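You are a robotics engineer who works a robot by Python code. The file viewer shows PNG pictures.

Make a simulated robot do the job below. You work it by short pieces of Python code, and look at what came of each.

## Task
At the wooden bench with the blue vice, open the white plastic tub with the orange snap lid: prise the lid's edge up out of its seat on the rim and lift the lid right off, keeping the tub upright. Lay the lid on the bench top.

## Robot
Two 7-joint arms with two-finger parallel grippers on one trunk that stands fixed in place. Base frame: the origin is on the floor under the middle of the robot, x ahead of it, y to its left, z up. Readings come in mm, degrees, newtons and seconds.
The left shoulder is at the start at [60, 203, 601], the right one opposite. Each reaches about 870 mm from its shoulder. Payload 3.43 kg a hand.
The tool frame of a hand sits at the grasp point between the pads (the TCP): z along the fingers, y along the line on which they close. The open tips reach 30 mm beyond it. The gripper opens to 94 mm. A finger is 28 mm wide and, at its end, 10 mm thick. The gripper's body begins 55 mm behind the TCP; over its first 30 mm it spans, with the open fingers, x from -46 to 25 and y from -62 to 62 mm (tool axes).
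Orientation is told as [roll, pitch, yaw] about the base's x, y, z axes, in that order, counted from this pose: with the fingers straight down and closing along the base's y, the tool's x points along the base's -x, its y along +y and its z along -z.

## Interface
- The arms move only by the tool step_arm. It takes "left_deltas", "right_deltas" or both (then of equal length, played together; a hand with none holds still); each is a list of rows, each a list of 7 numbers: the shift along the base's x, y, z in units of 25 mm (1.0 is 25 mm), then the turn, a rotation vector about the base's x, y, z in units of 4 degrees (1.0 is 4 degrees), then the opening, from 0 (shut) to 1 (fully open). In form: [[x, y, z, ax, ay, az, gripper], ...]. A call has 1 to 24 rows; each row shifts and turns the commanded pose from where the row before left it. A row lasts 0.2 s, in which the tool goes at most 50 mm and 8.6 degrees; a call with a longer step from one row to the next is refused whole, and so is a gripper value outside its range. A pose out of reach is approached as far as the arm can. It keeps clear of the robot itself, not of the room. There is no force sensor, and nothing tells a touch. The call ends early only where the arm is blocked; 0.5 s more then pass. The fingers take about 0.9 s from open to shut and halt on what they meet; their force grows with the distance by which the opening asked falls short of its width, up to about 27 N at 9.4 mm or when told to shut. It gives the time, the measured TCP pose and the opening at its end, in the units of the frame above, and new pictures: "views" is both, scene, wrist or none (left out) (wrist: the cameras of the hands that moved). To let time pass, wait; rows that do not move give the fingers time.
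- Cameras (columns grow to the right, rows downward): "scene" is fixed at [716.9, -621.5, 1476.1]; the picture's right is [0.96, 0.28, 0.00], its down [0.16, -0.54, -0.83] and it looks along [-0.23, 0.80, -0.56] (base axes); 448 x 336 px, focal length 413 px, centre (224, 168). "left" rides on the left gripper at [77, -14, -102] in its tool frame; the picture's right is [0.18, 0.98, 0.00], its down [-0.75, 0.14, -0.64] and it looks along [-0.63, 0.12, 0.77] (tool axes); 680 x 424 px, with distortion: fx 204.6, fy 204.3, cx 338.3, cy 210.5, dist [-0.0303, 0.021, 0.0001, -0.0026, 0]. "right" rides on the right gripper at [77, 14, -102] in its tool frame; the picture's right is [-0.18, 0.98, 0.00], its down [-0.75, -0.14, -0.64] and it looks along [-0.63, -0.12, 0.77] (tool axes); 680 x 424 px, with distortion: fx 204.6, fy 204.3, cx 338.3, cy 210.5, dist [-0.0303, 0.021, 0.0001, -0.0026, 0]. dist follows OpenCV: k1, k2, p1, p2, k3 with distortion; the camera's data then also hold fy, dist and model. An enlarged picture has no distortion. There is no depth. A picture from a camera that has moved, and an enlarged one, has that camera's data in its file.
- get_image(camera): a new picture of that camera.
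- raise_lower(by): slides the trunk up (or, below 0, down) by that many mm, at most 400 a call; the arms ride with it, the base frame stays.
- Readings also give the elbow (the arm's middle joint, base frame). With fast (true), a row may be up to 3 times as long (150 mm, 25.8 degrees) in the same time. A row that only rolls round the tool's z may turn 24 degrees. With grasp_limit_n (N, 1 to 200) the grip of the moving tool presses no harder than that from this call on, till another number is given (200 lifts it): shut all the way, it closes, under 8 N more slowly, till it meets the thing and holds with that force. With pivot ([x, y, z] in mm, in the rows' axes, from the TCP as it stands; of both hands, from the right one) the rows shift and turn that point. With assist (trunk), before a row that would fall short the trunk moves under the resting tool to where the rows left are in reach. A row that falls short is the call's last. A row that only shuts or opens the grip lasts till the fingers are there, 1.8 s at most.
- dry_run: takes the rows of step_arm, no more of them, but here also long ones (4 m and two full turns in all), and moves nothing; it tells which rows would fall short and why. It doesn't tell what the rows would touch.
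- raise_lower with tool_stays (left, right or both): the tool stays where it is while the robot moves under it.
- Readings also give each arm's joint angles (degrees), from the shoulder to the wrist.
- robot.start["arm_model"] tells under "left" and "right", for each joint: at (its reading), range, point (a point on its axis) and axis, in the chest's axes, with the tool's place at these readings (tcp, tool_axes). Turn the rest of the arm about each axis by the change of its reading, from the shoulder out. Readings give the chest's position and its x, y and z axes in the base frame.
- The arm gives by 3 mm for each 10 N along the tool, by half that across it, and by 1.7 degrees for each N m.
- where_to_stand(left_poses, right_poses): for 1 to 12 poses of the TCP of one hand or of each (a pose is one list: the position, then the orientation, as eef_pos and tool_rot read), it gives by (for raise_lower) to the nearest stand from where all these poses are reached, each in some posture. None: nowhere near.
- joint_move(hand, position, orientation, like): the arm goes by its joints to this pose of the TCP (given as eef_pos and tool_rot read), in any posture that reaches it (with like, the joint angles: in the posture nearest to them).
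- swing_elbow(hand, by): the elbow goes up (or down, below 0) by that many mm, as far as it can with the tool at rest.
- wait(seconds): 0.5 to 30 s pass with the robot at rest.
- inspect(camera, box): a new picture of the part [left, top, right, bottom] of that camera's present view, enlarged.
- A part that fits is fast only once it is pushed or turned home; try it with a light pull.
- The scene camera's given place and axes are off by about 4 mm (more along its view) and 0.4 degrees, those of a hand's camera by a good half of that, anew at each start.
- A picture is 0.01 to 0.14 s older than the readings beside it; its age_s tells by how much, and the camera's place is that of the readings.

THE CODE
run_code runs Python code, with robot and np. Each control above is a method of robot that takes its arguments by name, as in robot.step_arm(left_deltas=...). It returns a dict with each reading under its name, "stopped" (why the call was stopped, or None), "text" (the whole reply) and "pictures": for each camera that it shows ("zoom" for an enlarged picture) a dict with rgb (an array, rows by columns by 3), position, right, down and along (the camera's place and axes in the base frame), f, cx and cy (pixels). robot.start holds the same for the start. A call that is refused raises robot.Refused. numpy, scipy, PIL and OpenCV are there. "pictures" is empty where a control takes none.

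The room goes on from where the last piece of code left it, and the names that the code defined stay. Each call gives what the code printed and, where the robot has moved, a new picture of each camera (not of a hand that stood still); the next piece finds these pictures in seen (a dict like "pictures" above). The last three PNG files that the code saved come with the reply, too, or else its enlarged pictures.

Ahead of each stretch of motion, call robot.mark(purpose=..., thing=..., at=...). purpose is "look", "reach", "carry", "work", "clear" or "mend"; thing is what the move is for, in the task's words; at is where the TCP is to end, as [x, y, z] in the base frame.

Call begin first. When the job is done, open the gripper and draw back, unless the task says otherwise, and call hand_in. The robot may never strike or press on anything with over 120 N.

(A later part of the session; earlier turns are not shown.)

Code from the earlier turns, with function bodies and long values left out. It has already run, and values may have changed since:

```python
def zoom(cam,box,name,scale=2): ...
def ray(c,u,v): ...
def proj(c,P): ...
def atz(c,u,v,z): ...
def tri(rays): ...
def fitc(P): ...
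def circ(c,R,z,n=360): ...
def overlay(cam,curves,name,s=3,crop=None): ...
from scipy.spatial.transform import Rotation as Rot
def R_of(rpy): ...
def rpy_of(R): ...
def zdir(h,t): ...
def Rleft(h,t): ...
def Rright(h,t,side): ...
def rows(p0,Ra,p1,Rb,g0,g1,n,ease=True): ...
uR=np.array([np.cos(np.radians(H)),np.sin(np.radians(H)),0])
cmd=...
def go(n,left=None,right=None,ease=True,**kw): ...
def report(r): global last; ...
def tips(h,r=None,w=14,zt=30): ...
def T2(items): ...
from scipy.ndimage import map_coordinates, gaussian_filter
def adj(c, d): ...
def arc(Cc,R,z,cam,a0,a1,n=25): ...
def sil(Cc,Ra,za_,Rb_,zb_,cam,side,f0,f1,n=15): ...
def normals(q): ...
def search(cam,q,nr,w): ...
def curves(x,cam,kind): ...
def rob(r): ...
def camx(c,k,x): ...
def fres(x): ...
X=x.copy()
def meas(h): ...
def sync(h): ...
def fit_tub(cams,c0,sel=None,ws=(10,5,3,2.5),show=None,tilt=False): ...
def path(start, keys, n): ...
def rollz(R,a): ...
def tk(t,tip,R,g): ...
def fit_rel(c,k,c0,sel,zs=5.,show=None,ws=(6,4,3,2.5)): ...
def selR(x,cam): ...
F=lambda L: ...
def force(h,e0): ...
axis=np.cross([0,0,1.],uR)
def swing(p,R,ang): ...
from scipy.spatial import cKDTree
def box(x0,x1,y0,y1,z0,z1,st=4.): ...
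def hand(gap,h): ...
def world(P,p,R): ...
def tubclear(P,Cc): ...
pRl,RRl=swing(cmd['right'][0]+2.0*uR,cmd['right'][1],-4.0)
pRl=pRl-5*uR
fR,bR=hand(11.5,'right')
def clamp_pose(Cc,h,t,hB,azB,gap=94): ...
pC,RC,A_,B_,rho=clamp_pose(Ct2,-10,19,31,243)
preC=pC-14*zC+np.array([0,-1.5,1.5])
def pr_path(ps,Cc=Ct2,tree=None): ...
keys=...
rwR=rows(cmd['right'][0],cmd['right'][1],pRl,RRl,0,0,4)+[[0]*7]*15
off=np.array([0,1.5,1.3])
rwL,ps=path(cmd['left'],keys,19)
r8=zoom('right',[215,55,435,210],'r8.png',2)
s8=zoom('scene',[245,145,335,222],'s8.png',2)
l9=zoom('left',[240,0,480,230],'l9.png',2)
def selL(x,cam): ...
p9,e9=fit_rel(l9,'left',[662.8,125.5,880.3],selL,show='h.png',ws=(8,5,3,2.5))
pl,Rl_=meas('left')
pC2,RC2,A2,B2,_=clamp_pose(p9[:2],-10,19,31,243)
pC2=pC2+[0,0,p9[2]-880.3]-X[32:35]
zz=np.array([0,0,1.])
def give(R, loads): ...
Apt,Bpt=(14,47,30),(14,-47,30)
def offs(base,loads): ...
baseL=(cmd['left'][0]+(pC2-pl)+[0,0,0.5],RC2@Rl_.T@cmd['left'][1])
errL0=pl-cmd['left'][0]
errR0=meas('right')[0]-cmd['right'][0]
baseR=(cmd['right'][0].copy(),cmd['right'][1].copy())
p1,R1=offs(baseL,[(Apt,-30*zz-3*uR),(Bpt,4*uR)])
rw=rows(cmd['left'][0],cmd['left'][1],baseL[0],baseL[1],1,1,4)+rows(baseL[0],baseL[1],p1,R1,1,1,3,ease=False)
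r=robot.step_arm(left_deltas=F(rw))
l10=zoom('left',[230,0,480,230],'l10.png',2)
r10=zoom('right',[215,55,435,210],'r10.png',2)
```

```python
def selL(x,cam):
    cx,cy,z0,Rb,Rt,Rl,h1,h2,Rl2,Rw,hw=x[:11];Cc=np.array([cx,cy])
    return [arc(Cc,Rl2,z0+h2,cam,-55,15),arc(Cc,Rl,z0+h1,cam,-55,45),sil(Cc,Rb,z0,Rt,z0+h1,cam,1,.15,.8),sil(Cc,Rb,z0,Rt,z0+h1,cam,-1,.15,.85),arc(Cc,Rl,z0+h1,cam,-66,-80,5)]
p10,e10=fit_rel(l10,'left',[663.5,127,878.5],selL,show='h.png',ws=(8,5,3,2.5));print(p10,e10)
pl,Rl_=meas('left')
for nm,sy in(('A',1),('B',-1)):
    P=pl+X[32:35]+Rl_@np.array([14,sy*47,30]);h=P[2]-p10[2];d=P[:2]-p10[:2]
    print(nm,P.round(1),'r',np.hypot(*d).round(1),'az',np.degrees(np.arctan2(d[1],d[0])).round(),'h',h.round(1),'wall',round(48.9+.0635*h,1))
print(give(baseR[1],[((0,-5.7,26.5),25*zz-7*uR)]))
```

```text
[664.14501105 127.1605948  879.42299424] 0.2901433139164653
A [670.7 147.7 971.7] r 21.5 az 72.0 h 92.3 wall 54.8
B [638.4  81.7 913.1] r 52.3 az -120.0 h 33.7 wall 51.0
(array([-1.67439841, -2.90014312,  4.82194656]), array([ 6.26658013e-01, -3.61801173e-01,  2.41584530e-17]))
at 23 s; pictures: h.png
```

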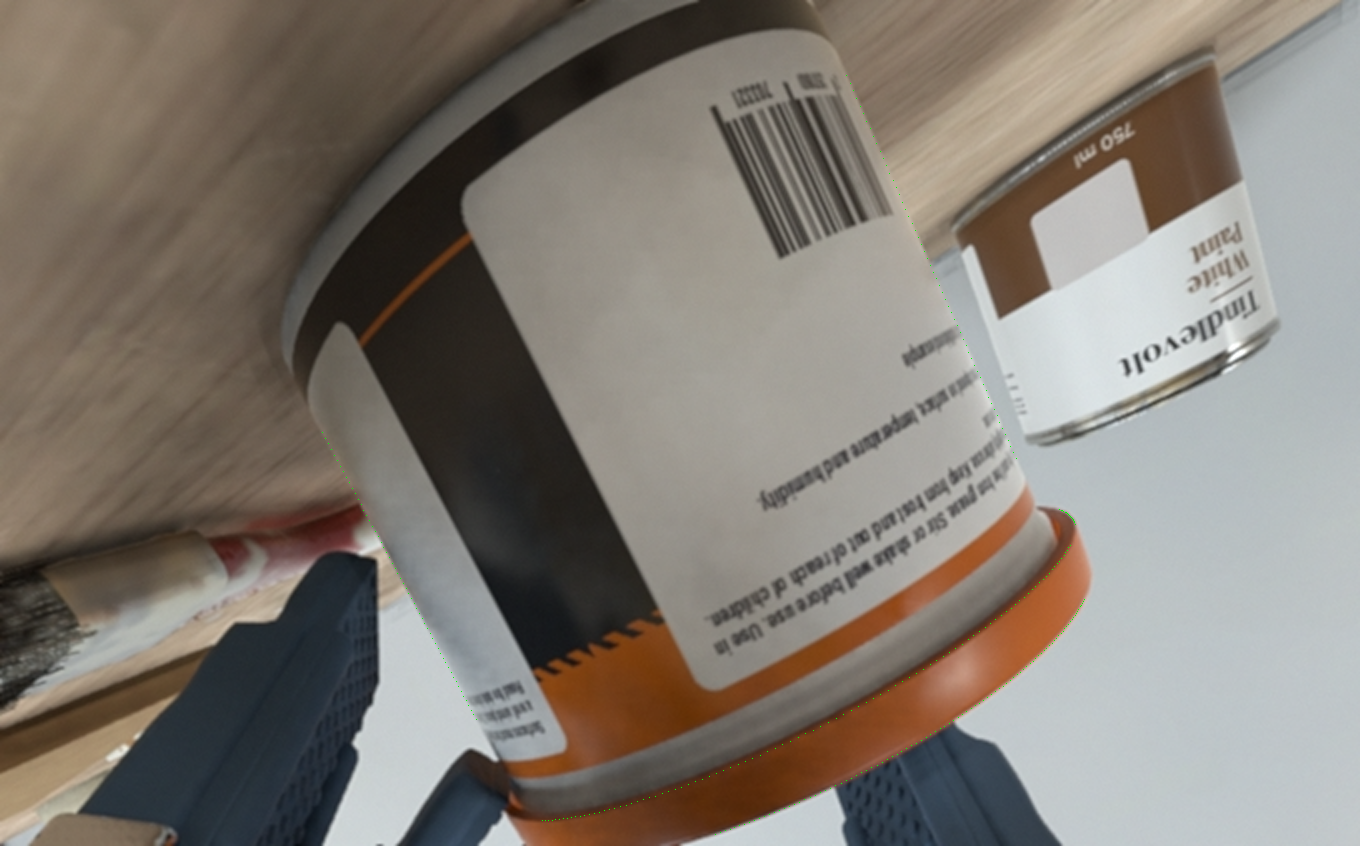

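```python
Aw=pl+Rl_@np.array([14,47,30])
def rot_about(pose,c,ang):
    Q=Rot.from_rotvec(axis*ang,degrees=True).as_matrix();return c+Q@(pose[0]-c),Q@pose[1]
cA=cmd['left'][0]+cmd['left'][1]@np.array([14,47,30])
pL1,RL1=rot_about(cmd['left'],cA,-4.0);pL1=pL1+0.5*uR
pR1=baseR[0]+np.array([-1.4,-2.4,6.5]);RR1=baseR[1]
ll=rows(cmd['left'][0],cmd['left'][1],pL1,RL1,1,1,6)+[[0]*6+[1]]*2
rr=[[0]*7]*2+rows(cmd['right'][0],cmd['right'][1],pR1,RR1,0,0,6)
robot.mark(purpose='work',thing="orange lid's edge",at=[float(v) for v in pR1])
r=robot.step_arm(left_deltas=F(ll),right_deltas=F(rr));cmd['left']=[pL1,RL1,1.];cmd['right']=[pR1,RR1,0.];report(r)
print('force on left',force('left',errL0),'right',force('right',errR0))
l11=zoom('left',[230,20,480,250],'l11.png',2)
r11=zoom('right',[215,55,435,210],'r11.png',2)
s11=zoom('scene',[245,145,335,222],'s11.png',2)
```

```text
t 25.0 stopped None chest [0.7, 0.6, 688.9]
left [629.0, 110.0, 959.8] [65.2, -43.2, -81.5] gap 94.1 err [-3.8  1.1 11. ] [-0.58 -1.48 -0.18] q [-26.9, 10.2, -2.4, 93.5, -70.7, 22.2, 12.5] elbow [145.9, 274.9, 1015.1]
right [624.1, 58.7, 979.6] [64.6, -0.1, -30.2] gap 11.0 err [ 1.9  0.8 -6.4] [-0.4   0.11 -0.2 ] q [-21.4, 30.5, 7.8, 58.3, 19.8, 48.7, 43.4] elbow [251.6, -224.3, 975.9]
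force on left [-3.5 -3.8 62. ] right [  8.4   2.2 -36.3]
l11.png {'position': array([520. , 171.7, 930.5]), 'right': array([0.299 , 0.7978, 0.5235]), 'down': array([-0.4768, -0.3503,  0.8061]), 'along': array([ 0.8266, -0.4905,  0.2757]), 'f': 371.8, 'cx': 307.8, 'cy': 350.5, 'age_s': 0.025} (423, 680, 3)
r11.png {'position': array([ 515. ,   23.3, 1036.7]), 'right': array([0.3692, 0.2735, 0.8882]), 'down': array([ 0.3294, -0.9322,  0.1501]), 'along': array([ 0.869 ,  0.2371, -0.4343]), 'f': 550.7, 'cx': 374.1, 'cy': 424.7, 'age_s': 0.022} (423, 680, 3)
s11.png {'position': array([ 716.9, -621.5, 1476.1]), 'right': array([0.9599, 0.2803, 0.    ]), 'down': array([ 0.1565, -0.5361, -0.8295]), 'along': array([-0.2325,  0.7963, -0.5585]), 'f': 1803.0, 'cx': -64.0, 'cy': 100.4, 'age_s': 0.043} (336, 448, 3)
at 25 s; pictures: scene, l11.png, r11.png, s11.png
```

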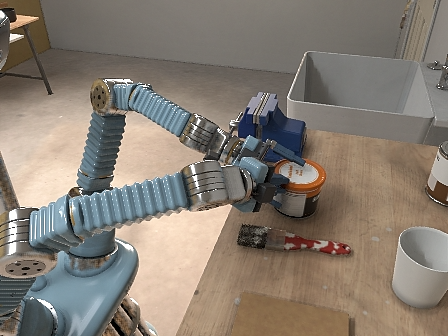

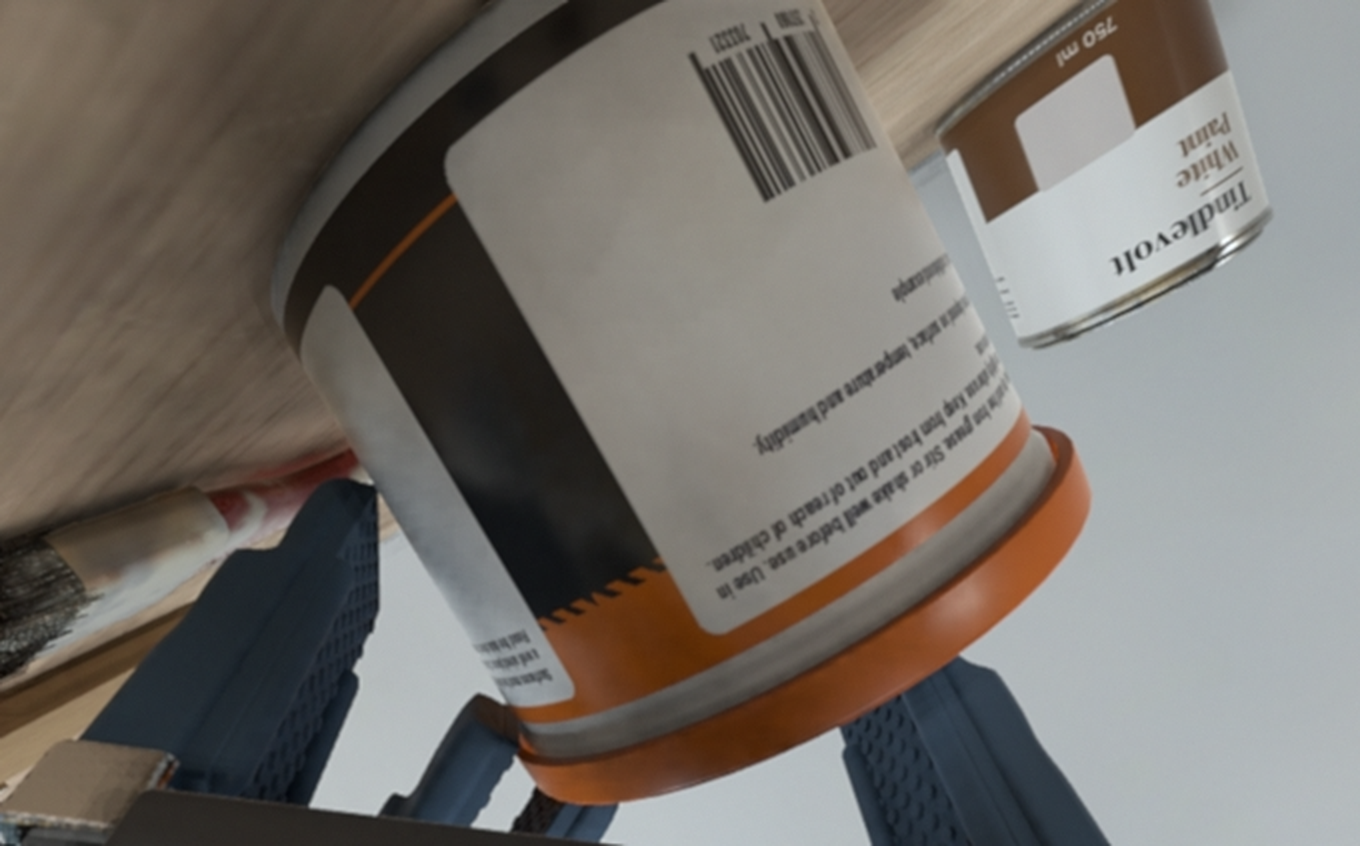

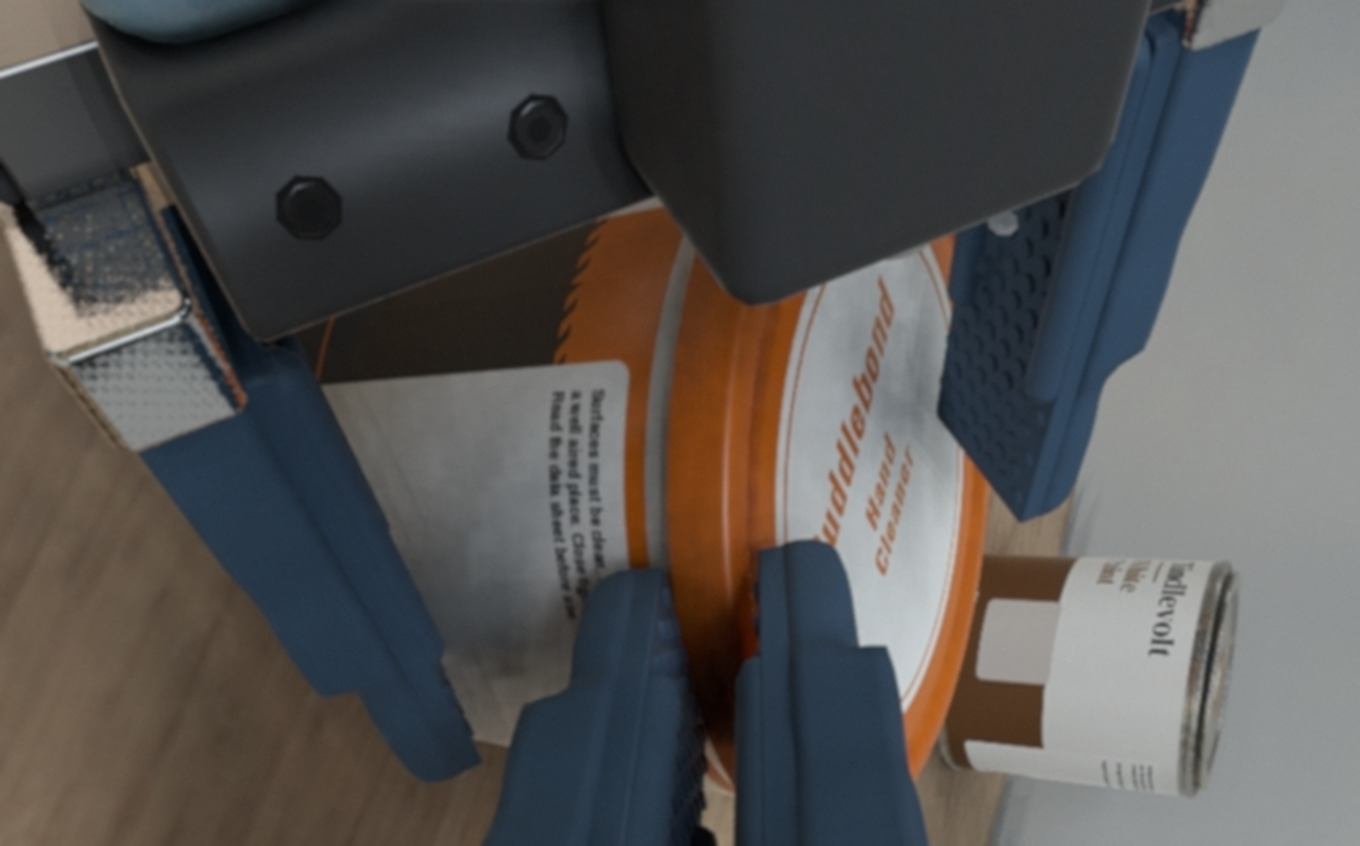

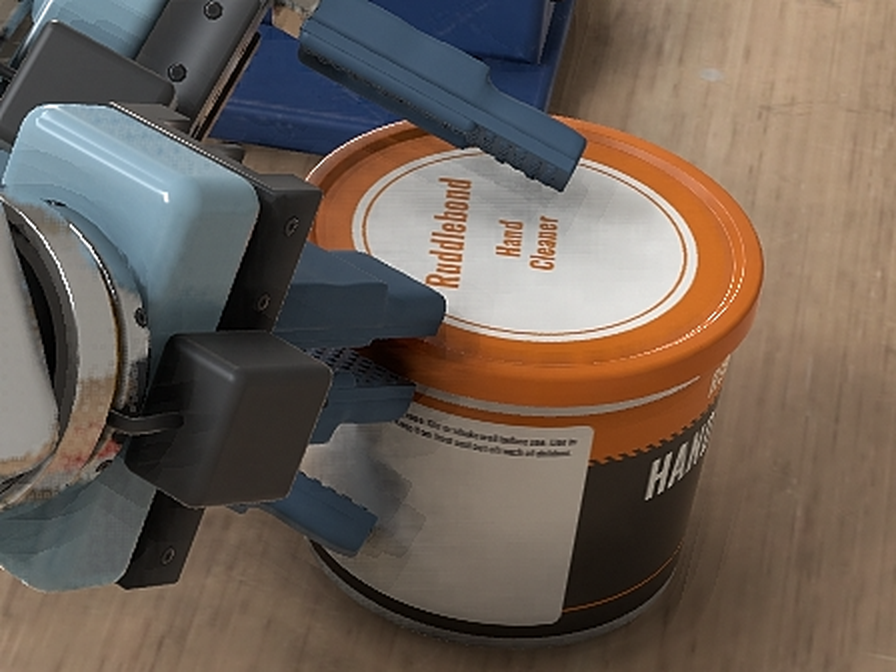

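```python
cA=cmd['left'][0]+cmd['left'][1]@np.array([14,47,30])
pL2,RL2=rot_about(cmd['left'],cA,-1.5);pL2=pL2+np.array([-0.4,0,1.8])
pR2=cmd['right'][0]+np.array([-0.5,-0.9,2.8])
r=go(5,left=(pL2,RL2,None),right=(pR2,None,None))
print('force on left',force('left',errL0),'right',force('right',errR0))
l12=zoom('left',[230,20,480,250],'l12.png',2)
r12=zoom('right',[215,55,435,210],'r12.png',2)
s12=zoom('scene',[245,145,335,222],'s12.png',2)
```

```text
t 26.1 stopped None chest [1.4, -0.5, 689.3]
left [628.5, 109.7, 959.6] [65.8, -42.6, -82.2] gap 94.0 err [-4.   0.5 10.4] [-1.23 -1.07 -0.5 ] q [-27.0, 10.0, -2.4, 93.8, -71.5, 21.9, 12.5] elbow [146.5, 274.6, 1017.6]
right [624.1, 58.8, 979.8] [64.5, 0.0, -30.2] gap 11.0 err [ 2.4  1.8 -9. ] [-0.43  0.25 -0.2 ] q [-21.5, 30.3, 7.7, 58.4, 19.7, 48.7, 43.6] elbow [247.5, -221.3, 980.5]
force on left [-5.4 -7.7 58.1] right [  8.5   3.3 -50.5]
l12.png {'position': array([521.2, 172.2, 928.1]), 'right': array([0.2977, 0.7901, 0.5359]), 'down': array([-0.4834, -0.3594,  0.7983]), 'along': array([ 0.8232, -0.4966,  0.2749]), 'f': 371.8, 'cx': 307.8, 'cy': 350.5, 'age_s': 0.021} (423, 680, 3)
r12.png {'position': array([ 515. ,   23.9, 1038.5]), 'right': array([0.3723, 0.2731, 0.8871]), 'down': array([ 0.3277, -0.9329,  0.1497]), 'along': array([ 0.8684,  0.235 , -0.4368]), 'f': 550.7, 'cx': 374.1, 'cy': 424.7, 'age_s': 0.052} (423, 680, 3)
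s12.png {'position': array([ 716.9, -621.5, 1476.1]), 'right': array([0.9599, 0.2803, 0.    ]), 'down': array([ 0.1565, -0.5361, -0.8295]), 'along': array([-0.2325,  0.7963, -0.5585]), 'f': 1803.0, 'cx': -64.0, 'cy': 100.4, 'age_s': 0.039} (336, 448, 3)
at 26 s; pictures: scene, l12.png, r12.png, s12.png
```

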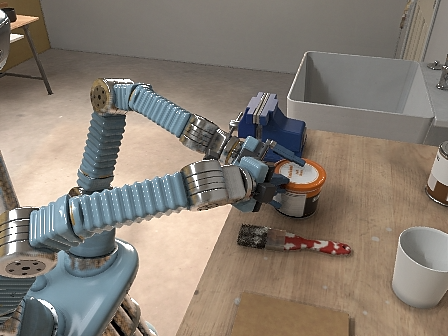

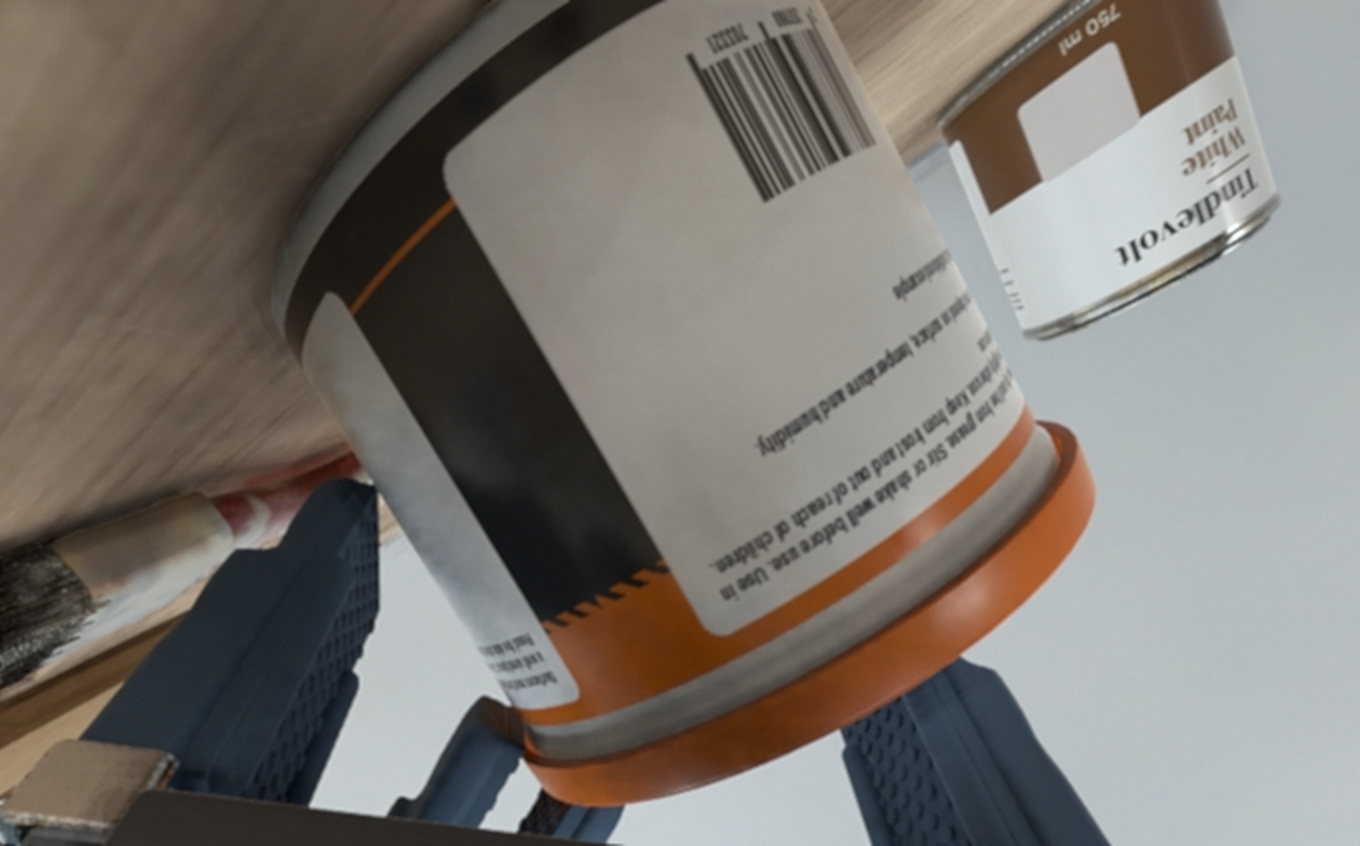

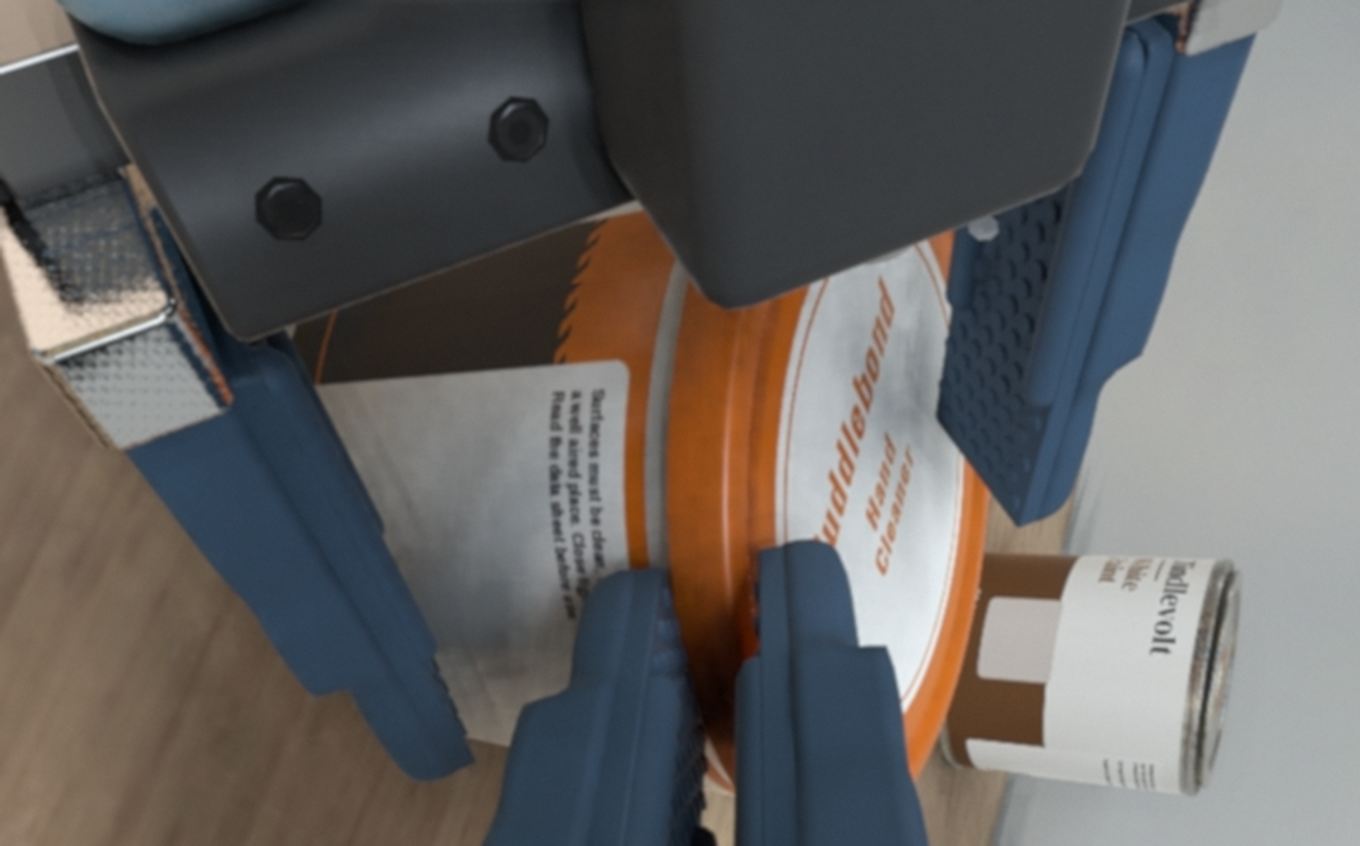

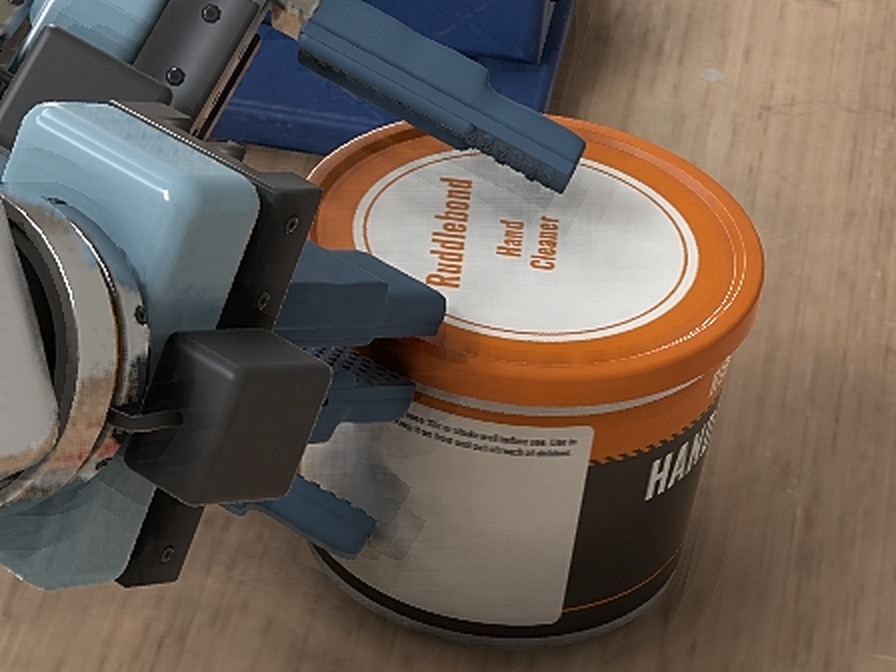

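```python
def band(c,rows_,u0,u1):
    im=c['rgb'].astype(float);out=[]
    for v in rows_:
        b=im[v-3:v+4,u0:u1,2].mean(0)/im[v-3:v+4,u0:u1,0].mean(0)
        b=gaussian_filter(b,.7);g=np.gradient(b)
        i=np.argmax(g);j=i+np.argmin(g[i:])
        sub=lambda k:k+.5*(g[k-1]-g[k+1])/(g[k-1]-2*g[k]+g[k+1])
        out.append(sub(j)-sub(i))
    return np.round(out,2)
for n,c in(('r8',r8),('r10',r10),('r11',r11),('r12',r12)): print(n,band(c,(175,195,215,235,255),316,348))
l13=zoom('left',[285,170,375,235],'l13.png',2)
r13=zoom('right',[290,130,380,190],'r13.png',2)
```

```text
r8 [10.07 10.55 10.74 10.84 10.48]
r10 [10.5  10.89 10.78 10.97 10.48]
r11 [10.39 10.76 10.7  10.84 10.57]
r12 [10.57 10.66 10.66 10.83 10.59]
l13.png {'position': array([521.2, 172.2, 928.1]), 'right': array([0.2977, 0.7901, 0.5359]), 'down': array([-0.4834, -0.3594,  0.7983]), 'along': array([ 0.8232, -0.4966,  0.2749]), 'f': 1327.6, 'cx': 393.4, 'cy': 264.0, 'age_s': 0.021} (423, 680, 3)
r13.png {'position': array([ 515. ,   23.9, 1038.5]), 'right': array([0.3723, 0.2731, 0.8871]), 'down': array([ 0.3277, -0.9329,  0.1497]), 'along': array([ 0.8684,  0.235 , -0.4368]), 'f': 1429.7, 'cx': 362.1, 'cy': 566.8, 'age_s': 0.052} (423, 680, 3)
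at 26 s; pictures: l13.png, r13.png
```

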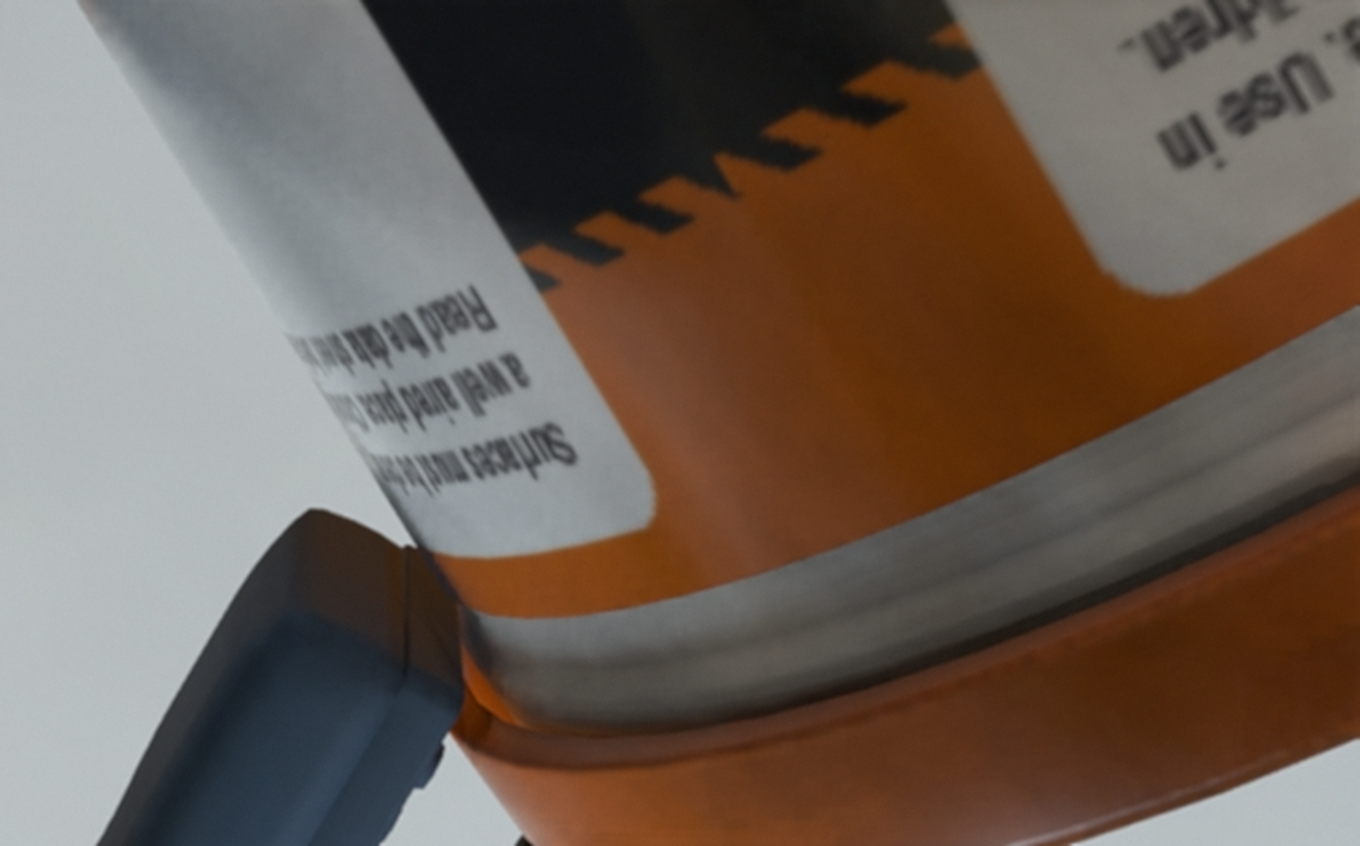

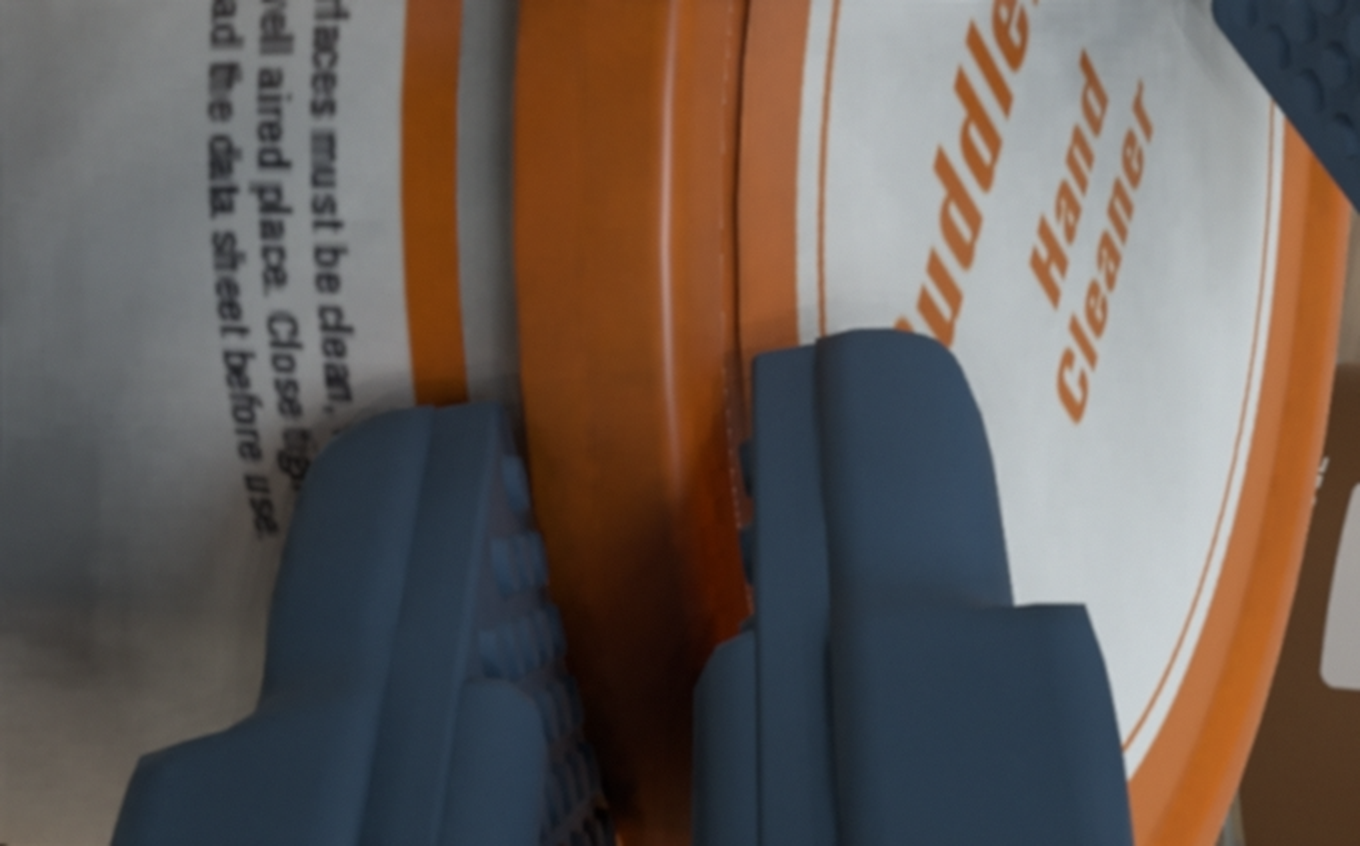

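```python
pL3,RL3=rot_about(cmd['left'],cmd['left'][0],-2.2);pL3=pL3+1.0*uR+np.array([0,0,0.3])
pR3=cmd['right'][0]-2.5*uR+np.array([0,0,3.0])
r=go(5,left=(pL3,RL3,None),right=(pR3,None,None))
print('force on left',force('left',errL0),'right',force('right',errR0))
l14=zoom('left',[230,20,480,250],'l14.png',2)
r14=zoom('right',[215,55,435,210],'r14.png',2)
s14=zoom('scene',[245,145,335,222],'s14.png',2)
print(band(r14,(175,195,215,235,255),316,348))
```

```text
t 27.3 stopped None chest [0.9, -0.7, 689.5]
left [627.6, 106.8, 960.4] [67.4, -41.1, -83.6] gap 94.1 err [-5.4 -3.3 10.9] [-1.49 -0.94 -0.89] q [-27.7, 10.0, -3.1, 94.5, -75.3, 21.6, 14.5] elbow [145.4, 276.8, 1016.1]
right [621.6, 57.4, 988.5] [65.2, 0.1, -30.1] gap 10.1 err [ 1.1  2.6 -3.3] [ 0.22 -0.01 -0.1 ] q [-21.4, 30.2, 7.9, 57.5, 20.0, 49.3, 43.7] elbow [249.4, -222.8, 980.0]
force on left [-12.1 -33.1  60.9] right [  3.9  14.7 -16.2]
l14.png {'position': array([521.7, 171.7, 929.4]), 'right': array([0.2937, 0.7715, 0.5644]), 'down': array([-0.5013, -0.3785,  0.7781]), 'along': array([ 0.8139, -0.5115,  0.2756]), 'f': 371.8, 'cx': 307.8, 'cy': 350.5, 'age_s': 0.017} (423, 680, 3)
r14.png {'position': array([ 513. ,   20.8, 1044.9]), 'right': array([0.3669, 0.2652, 0.8916]), 'down': array([ 0.3289, -0.9336,  0.1424]), 'along': array([ 0.8701,  0.241 , -0.4298]), 'f': 550.7, 'cx': 374.1, 'cy': 424.7, 'age_s': 0.047} (423, 680, 3)
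s14.png {'position': array([ 716.9, -621.5, 1476.1]), 'right': array([0.9599, 0.2803, 0.    ]), 'down': array([ 0.1565, -0.5361, -0.8295]), 'along': array([-0.2325,  0.7963, -0.5585]), 'f': 1803.0, 'cx': -64.0, 'cy': 100.4, 'age_s': 0.035} (336, 448, 3)
Traceback (most recent call last):
  File "code32", line 8, in <module>
    print(band(r14,(175,195,215,235,255),316,348))
          ~~~~^^^^^^^^^^^^^^^^^^^^^^^^^^^^^^^^^^^
  File "code31", line 8, in band
    out.append(sub(j)-sub(i))
               ~~~^^^
  File "code31", line 7, in <lambda>
    sub=lambda k:k+.5*(g[k-1]-g[k+1])/(g[k-1]-2*g[k]+g[k+1])
                              ~^^^^^
IndexError: index 32 is out of bounds for axis 0 with size 32
at 27 s; pictures: scene, right, l14.png, r14.png, s14.png
```

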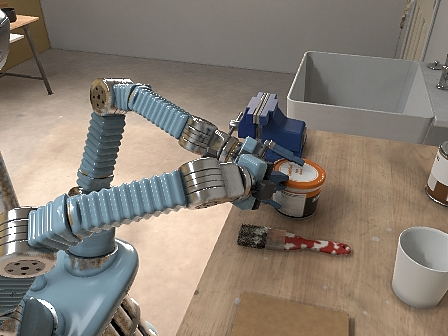

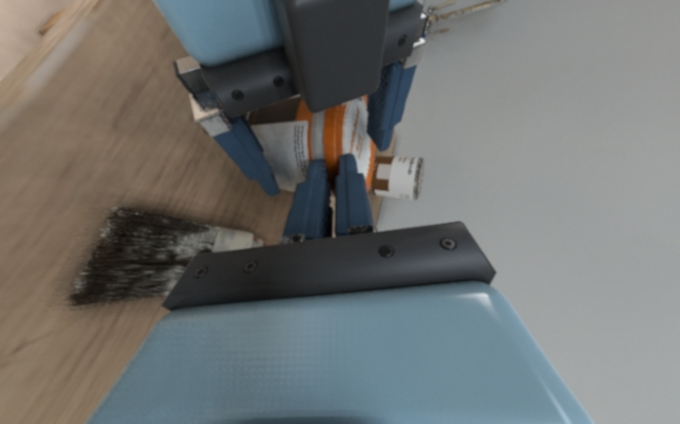

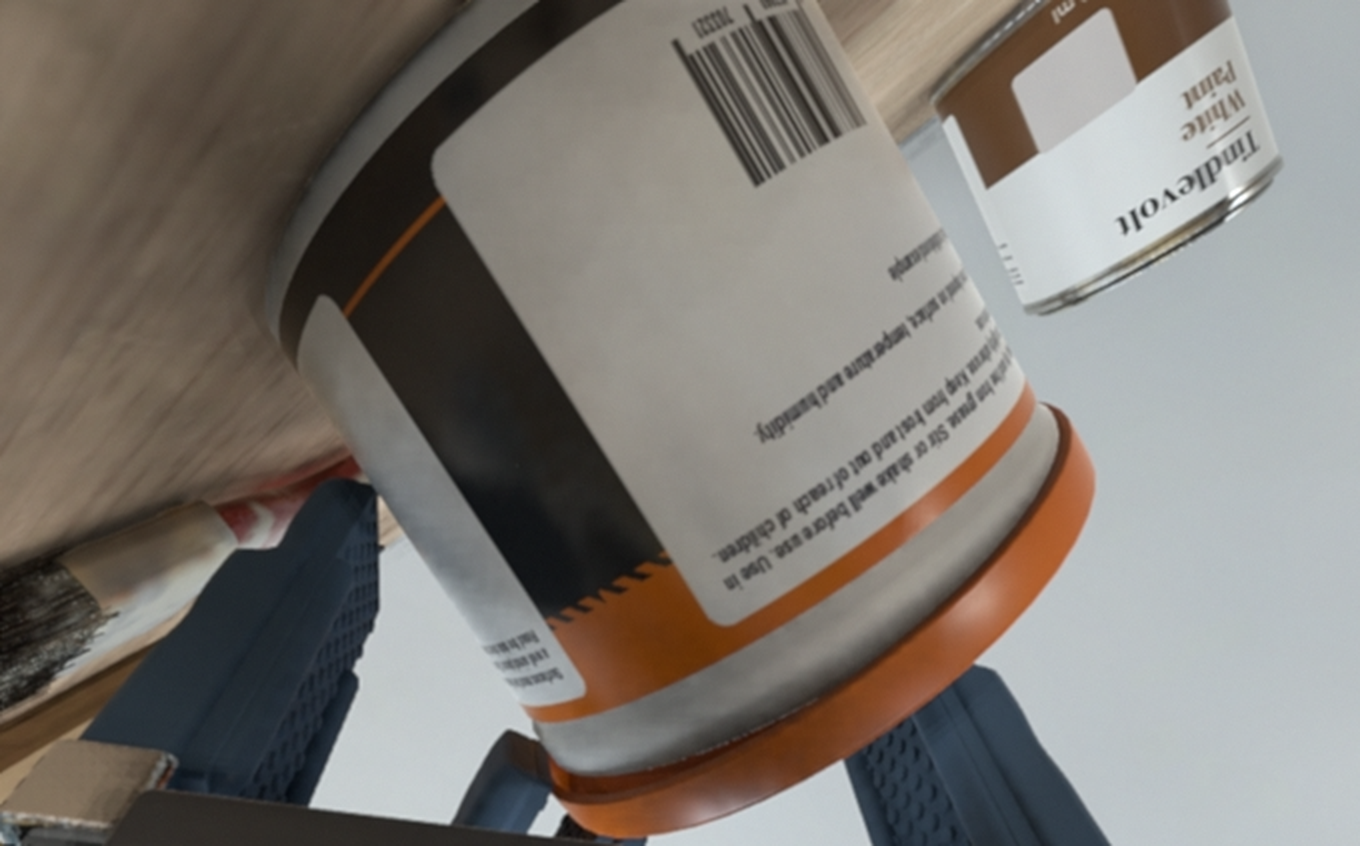

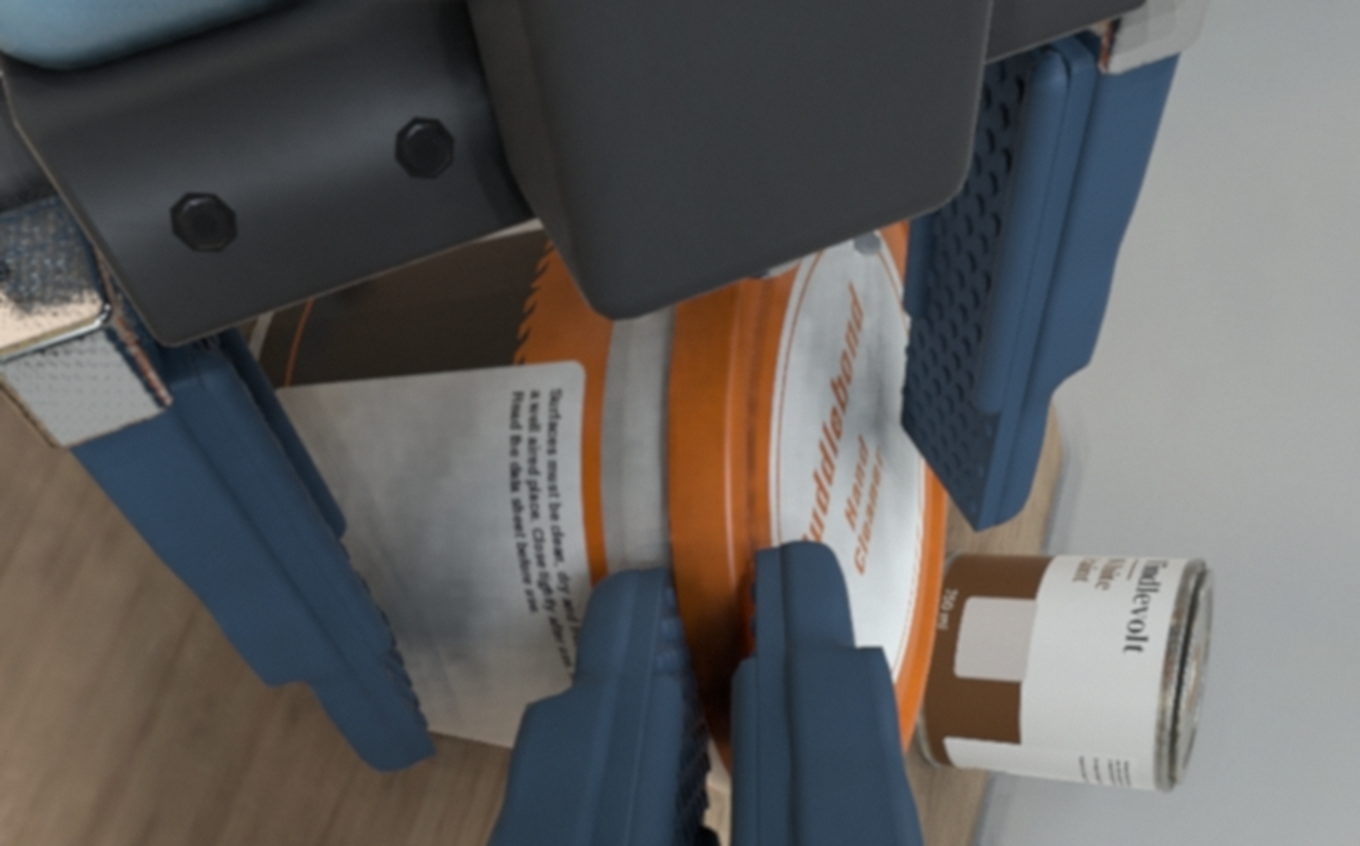

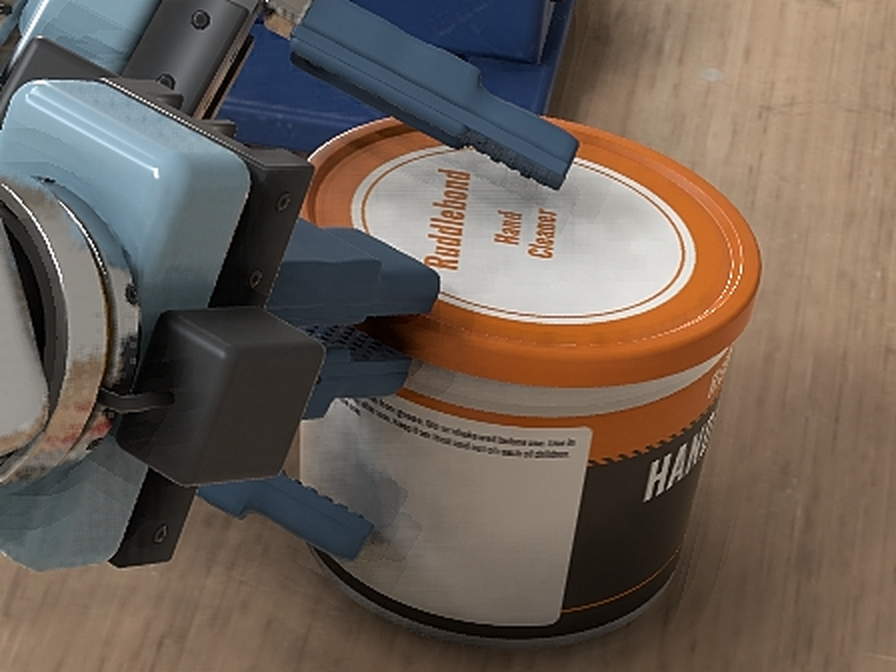

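```python
pl,Rl_=meas('left');zL=Rl_[:,2]
lipc=cmd['right'][0]+cmd['right'][1]@np.array([0,-5.3,26.5])
pa,Ra=rot_about(cmd['right'],lipc,3.0);pa=pa+3.5*uR
pb=pa+np.array([0,0,14.])
free=pl-np.array([0,1.2,0.7])
k1=free+np.array([0,0,3.])-2.5*uR
pEnd=free-125*zL+np.array([0,8,12.])
ll,ps=path((k1,Rl_,1.),[(.4,k1-45*zL+[0,0,6],Rl_,1.),(1,pEnd,Rl_,1.)],9)
ll=rows(cmd['left'][0],cmd['left'][1],k1,Rl_,1,1,4,ease=False)+ll
rr=rows(cmd['right'][0],cmd['right'][1],pa,Ra,0,0,4)+[[0]*7]*3+rows(pa,Ra,pb,Ra,0,0,6)
tr=cKDTree(world(np.vstack([fR,bR]),pa,Ra));pr_path(ps,np.array([663.5,126.5]),tr)
print(robot.dry_run(left_deltas=F(ll),right_deltas=F(rr))['text'])
robot.mark(purpose='work',thing='orange lid, lifted off the tub',at=[float(v) for v in pb])
r=robot.step_arm(left_deltas=F(ll),right_deltas=F(rr));cmd['left']=[pEnd,Rl_,1.];cmd['right']=[pb,Ra,0.];report(r)
l15=zoom('left',[200,20,440,200],'l15.png',2)
r15=zoom('right',[200,55,435,215],'r15.png',2)
s15=zoom('scene',[245,140,335,222],'s15.png',2)
```

```text
[626. 103. 963.] 1.0 right 28.4 37.9 tub 2.5 24.9 ymax 210.0
[618. 104. 966.] 1.0 right 27.2 36.9 tub 5.6 31.5 ymax 211.0
[608. 106. 971.] 1.0 right 25.6 34.2 tub 10.9 40.4 ymax 213.0
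[595. 108. 977.] 1.0 right 25.3 33.5 tub 18.9 51.6 ymax 215.0
[580. 111. 983.] 1.0 right 24.3 33.4 tub 25.6 63.4 ymax 218.0
[564. 115. 989.] 1.0 right 32.1 34.4 tub 31.5 77.3 ymax 222.0
[548. 120. 995.] 1.0 right 46.0 37.4 tub 38.9 90.7 ymax 227.0
[ 532.  125. 1000.] 1.0 right 60.6 46.4 tub 44.1 104.3 ymax 231.0
[ 519.  129. 1005.] 1.0 right 65.3 57.1 tub 50.8 117.7 ymax 236.0
[ 509.  132. 1008.] 1.0 right 66.5 66.1 tub 58.3 127.7 ymax 239.0
every row is in reach
t 30.3 stopped None chest [1.2, -0.4, 689.4]
left [507.9, 135.0, 1008.0] [67.4, -41.5, -83.7] gap 93.5 err [-1.5  2.9  0.1] [-0.4  -0.04 -0.1 ] q [-31.5, -8.8, 1.6, 105.7, -65.1, 32.0, 4.9] elbow [42.6, 326.8, 1008.1]
right [622.8, 58.6, 1007.3] [62.1, -0.1, -30.2] gap 9.5 err [ 0.2 -0.   0.4] [ 0.04 -0.14 -0.2 ] q [-24.5, 33.7, 5.5, 46.9, 16.2, 57.8, 48.9] elbow [259.8, -205.6, 972.5]
l15.png {'position': array([401.3, 198.5, 978.6]), 'right': array([0.2923, 0.7758, 0.5593]), 'down': array([-0.4987, -0.3754,  0.7813]), 'along': array([ 0.816 , -0.5073,  0.2771]), 'f': 475.2, 'cx': 381.4, 'cy': 447.7, 'age_s': 0.04} (423, 680, 3)
r15.png {'position': array([ 515.6,   25.4, 1067.2]), 'right': array([0.39  , 0.3038, 0.8693]), 'down': array([ 0.3333, -0.9265,  0.1742]), 'along': array([ 0.8583,  0.2219, -0.4626]), 'f': 533.3, 'cx': 392.7, 'cy': 411.3, 'age_s': 0.037} (423, 680, 3)
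s15.png {'position': array([ 716.9, -621.5, 1476.1]), 'right': array([0.9599, 0.2803, 0.    ]), 'down': array([ 0.1565, -0.5361, -0.8295]), 'along': array([-0.2325,  0.7963, -0.5585]), 'f': 1693.1, 'cx': -46.4, 'cy': 114.7, 'age_s': 0.024} (336, 448, 3)
at 30 s; pictures: scene, right, left, l15.png, r15.png, s15.png
```

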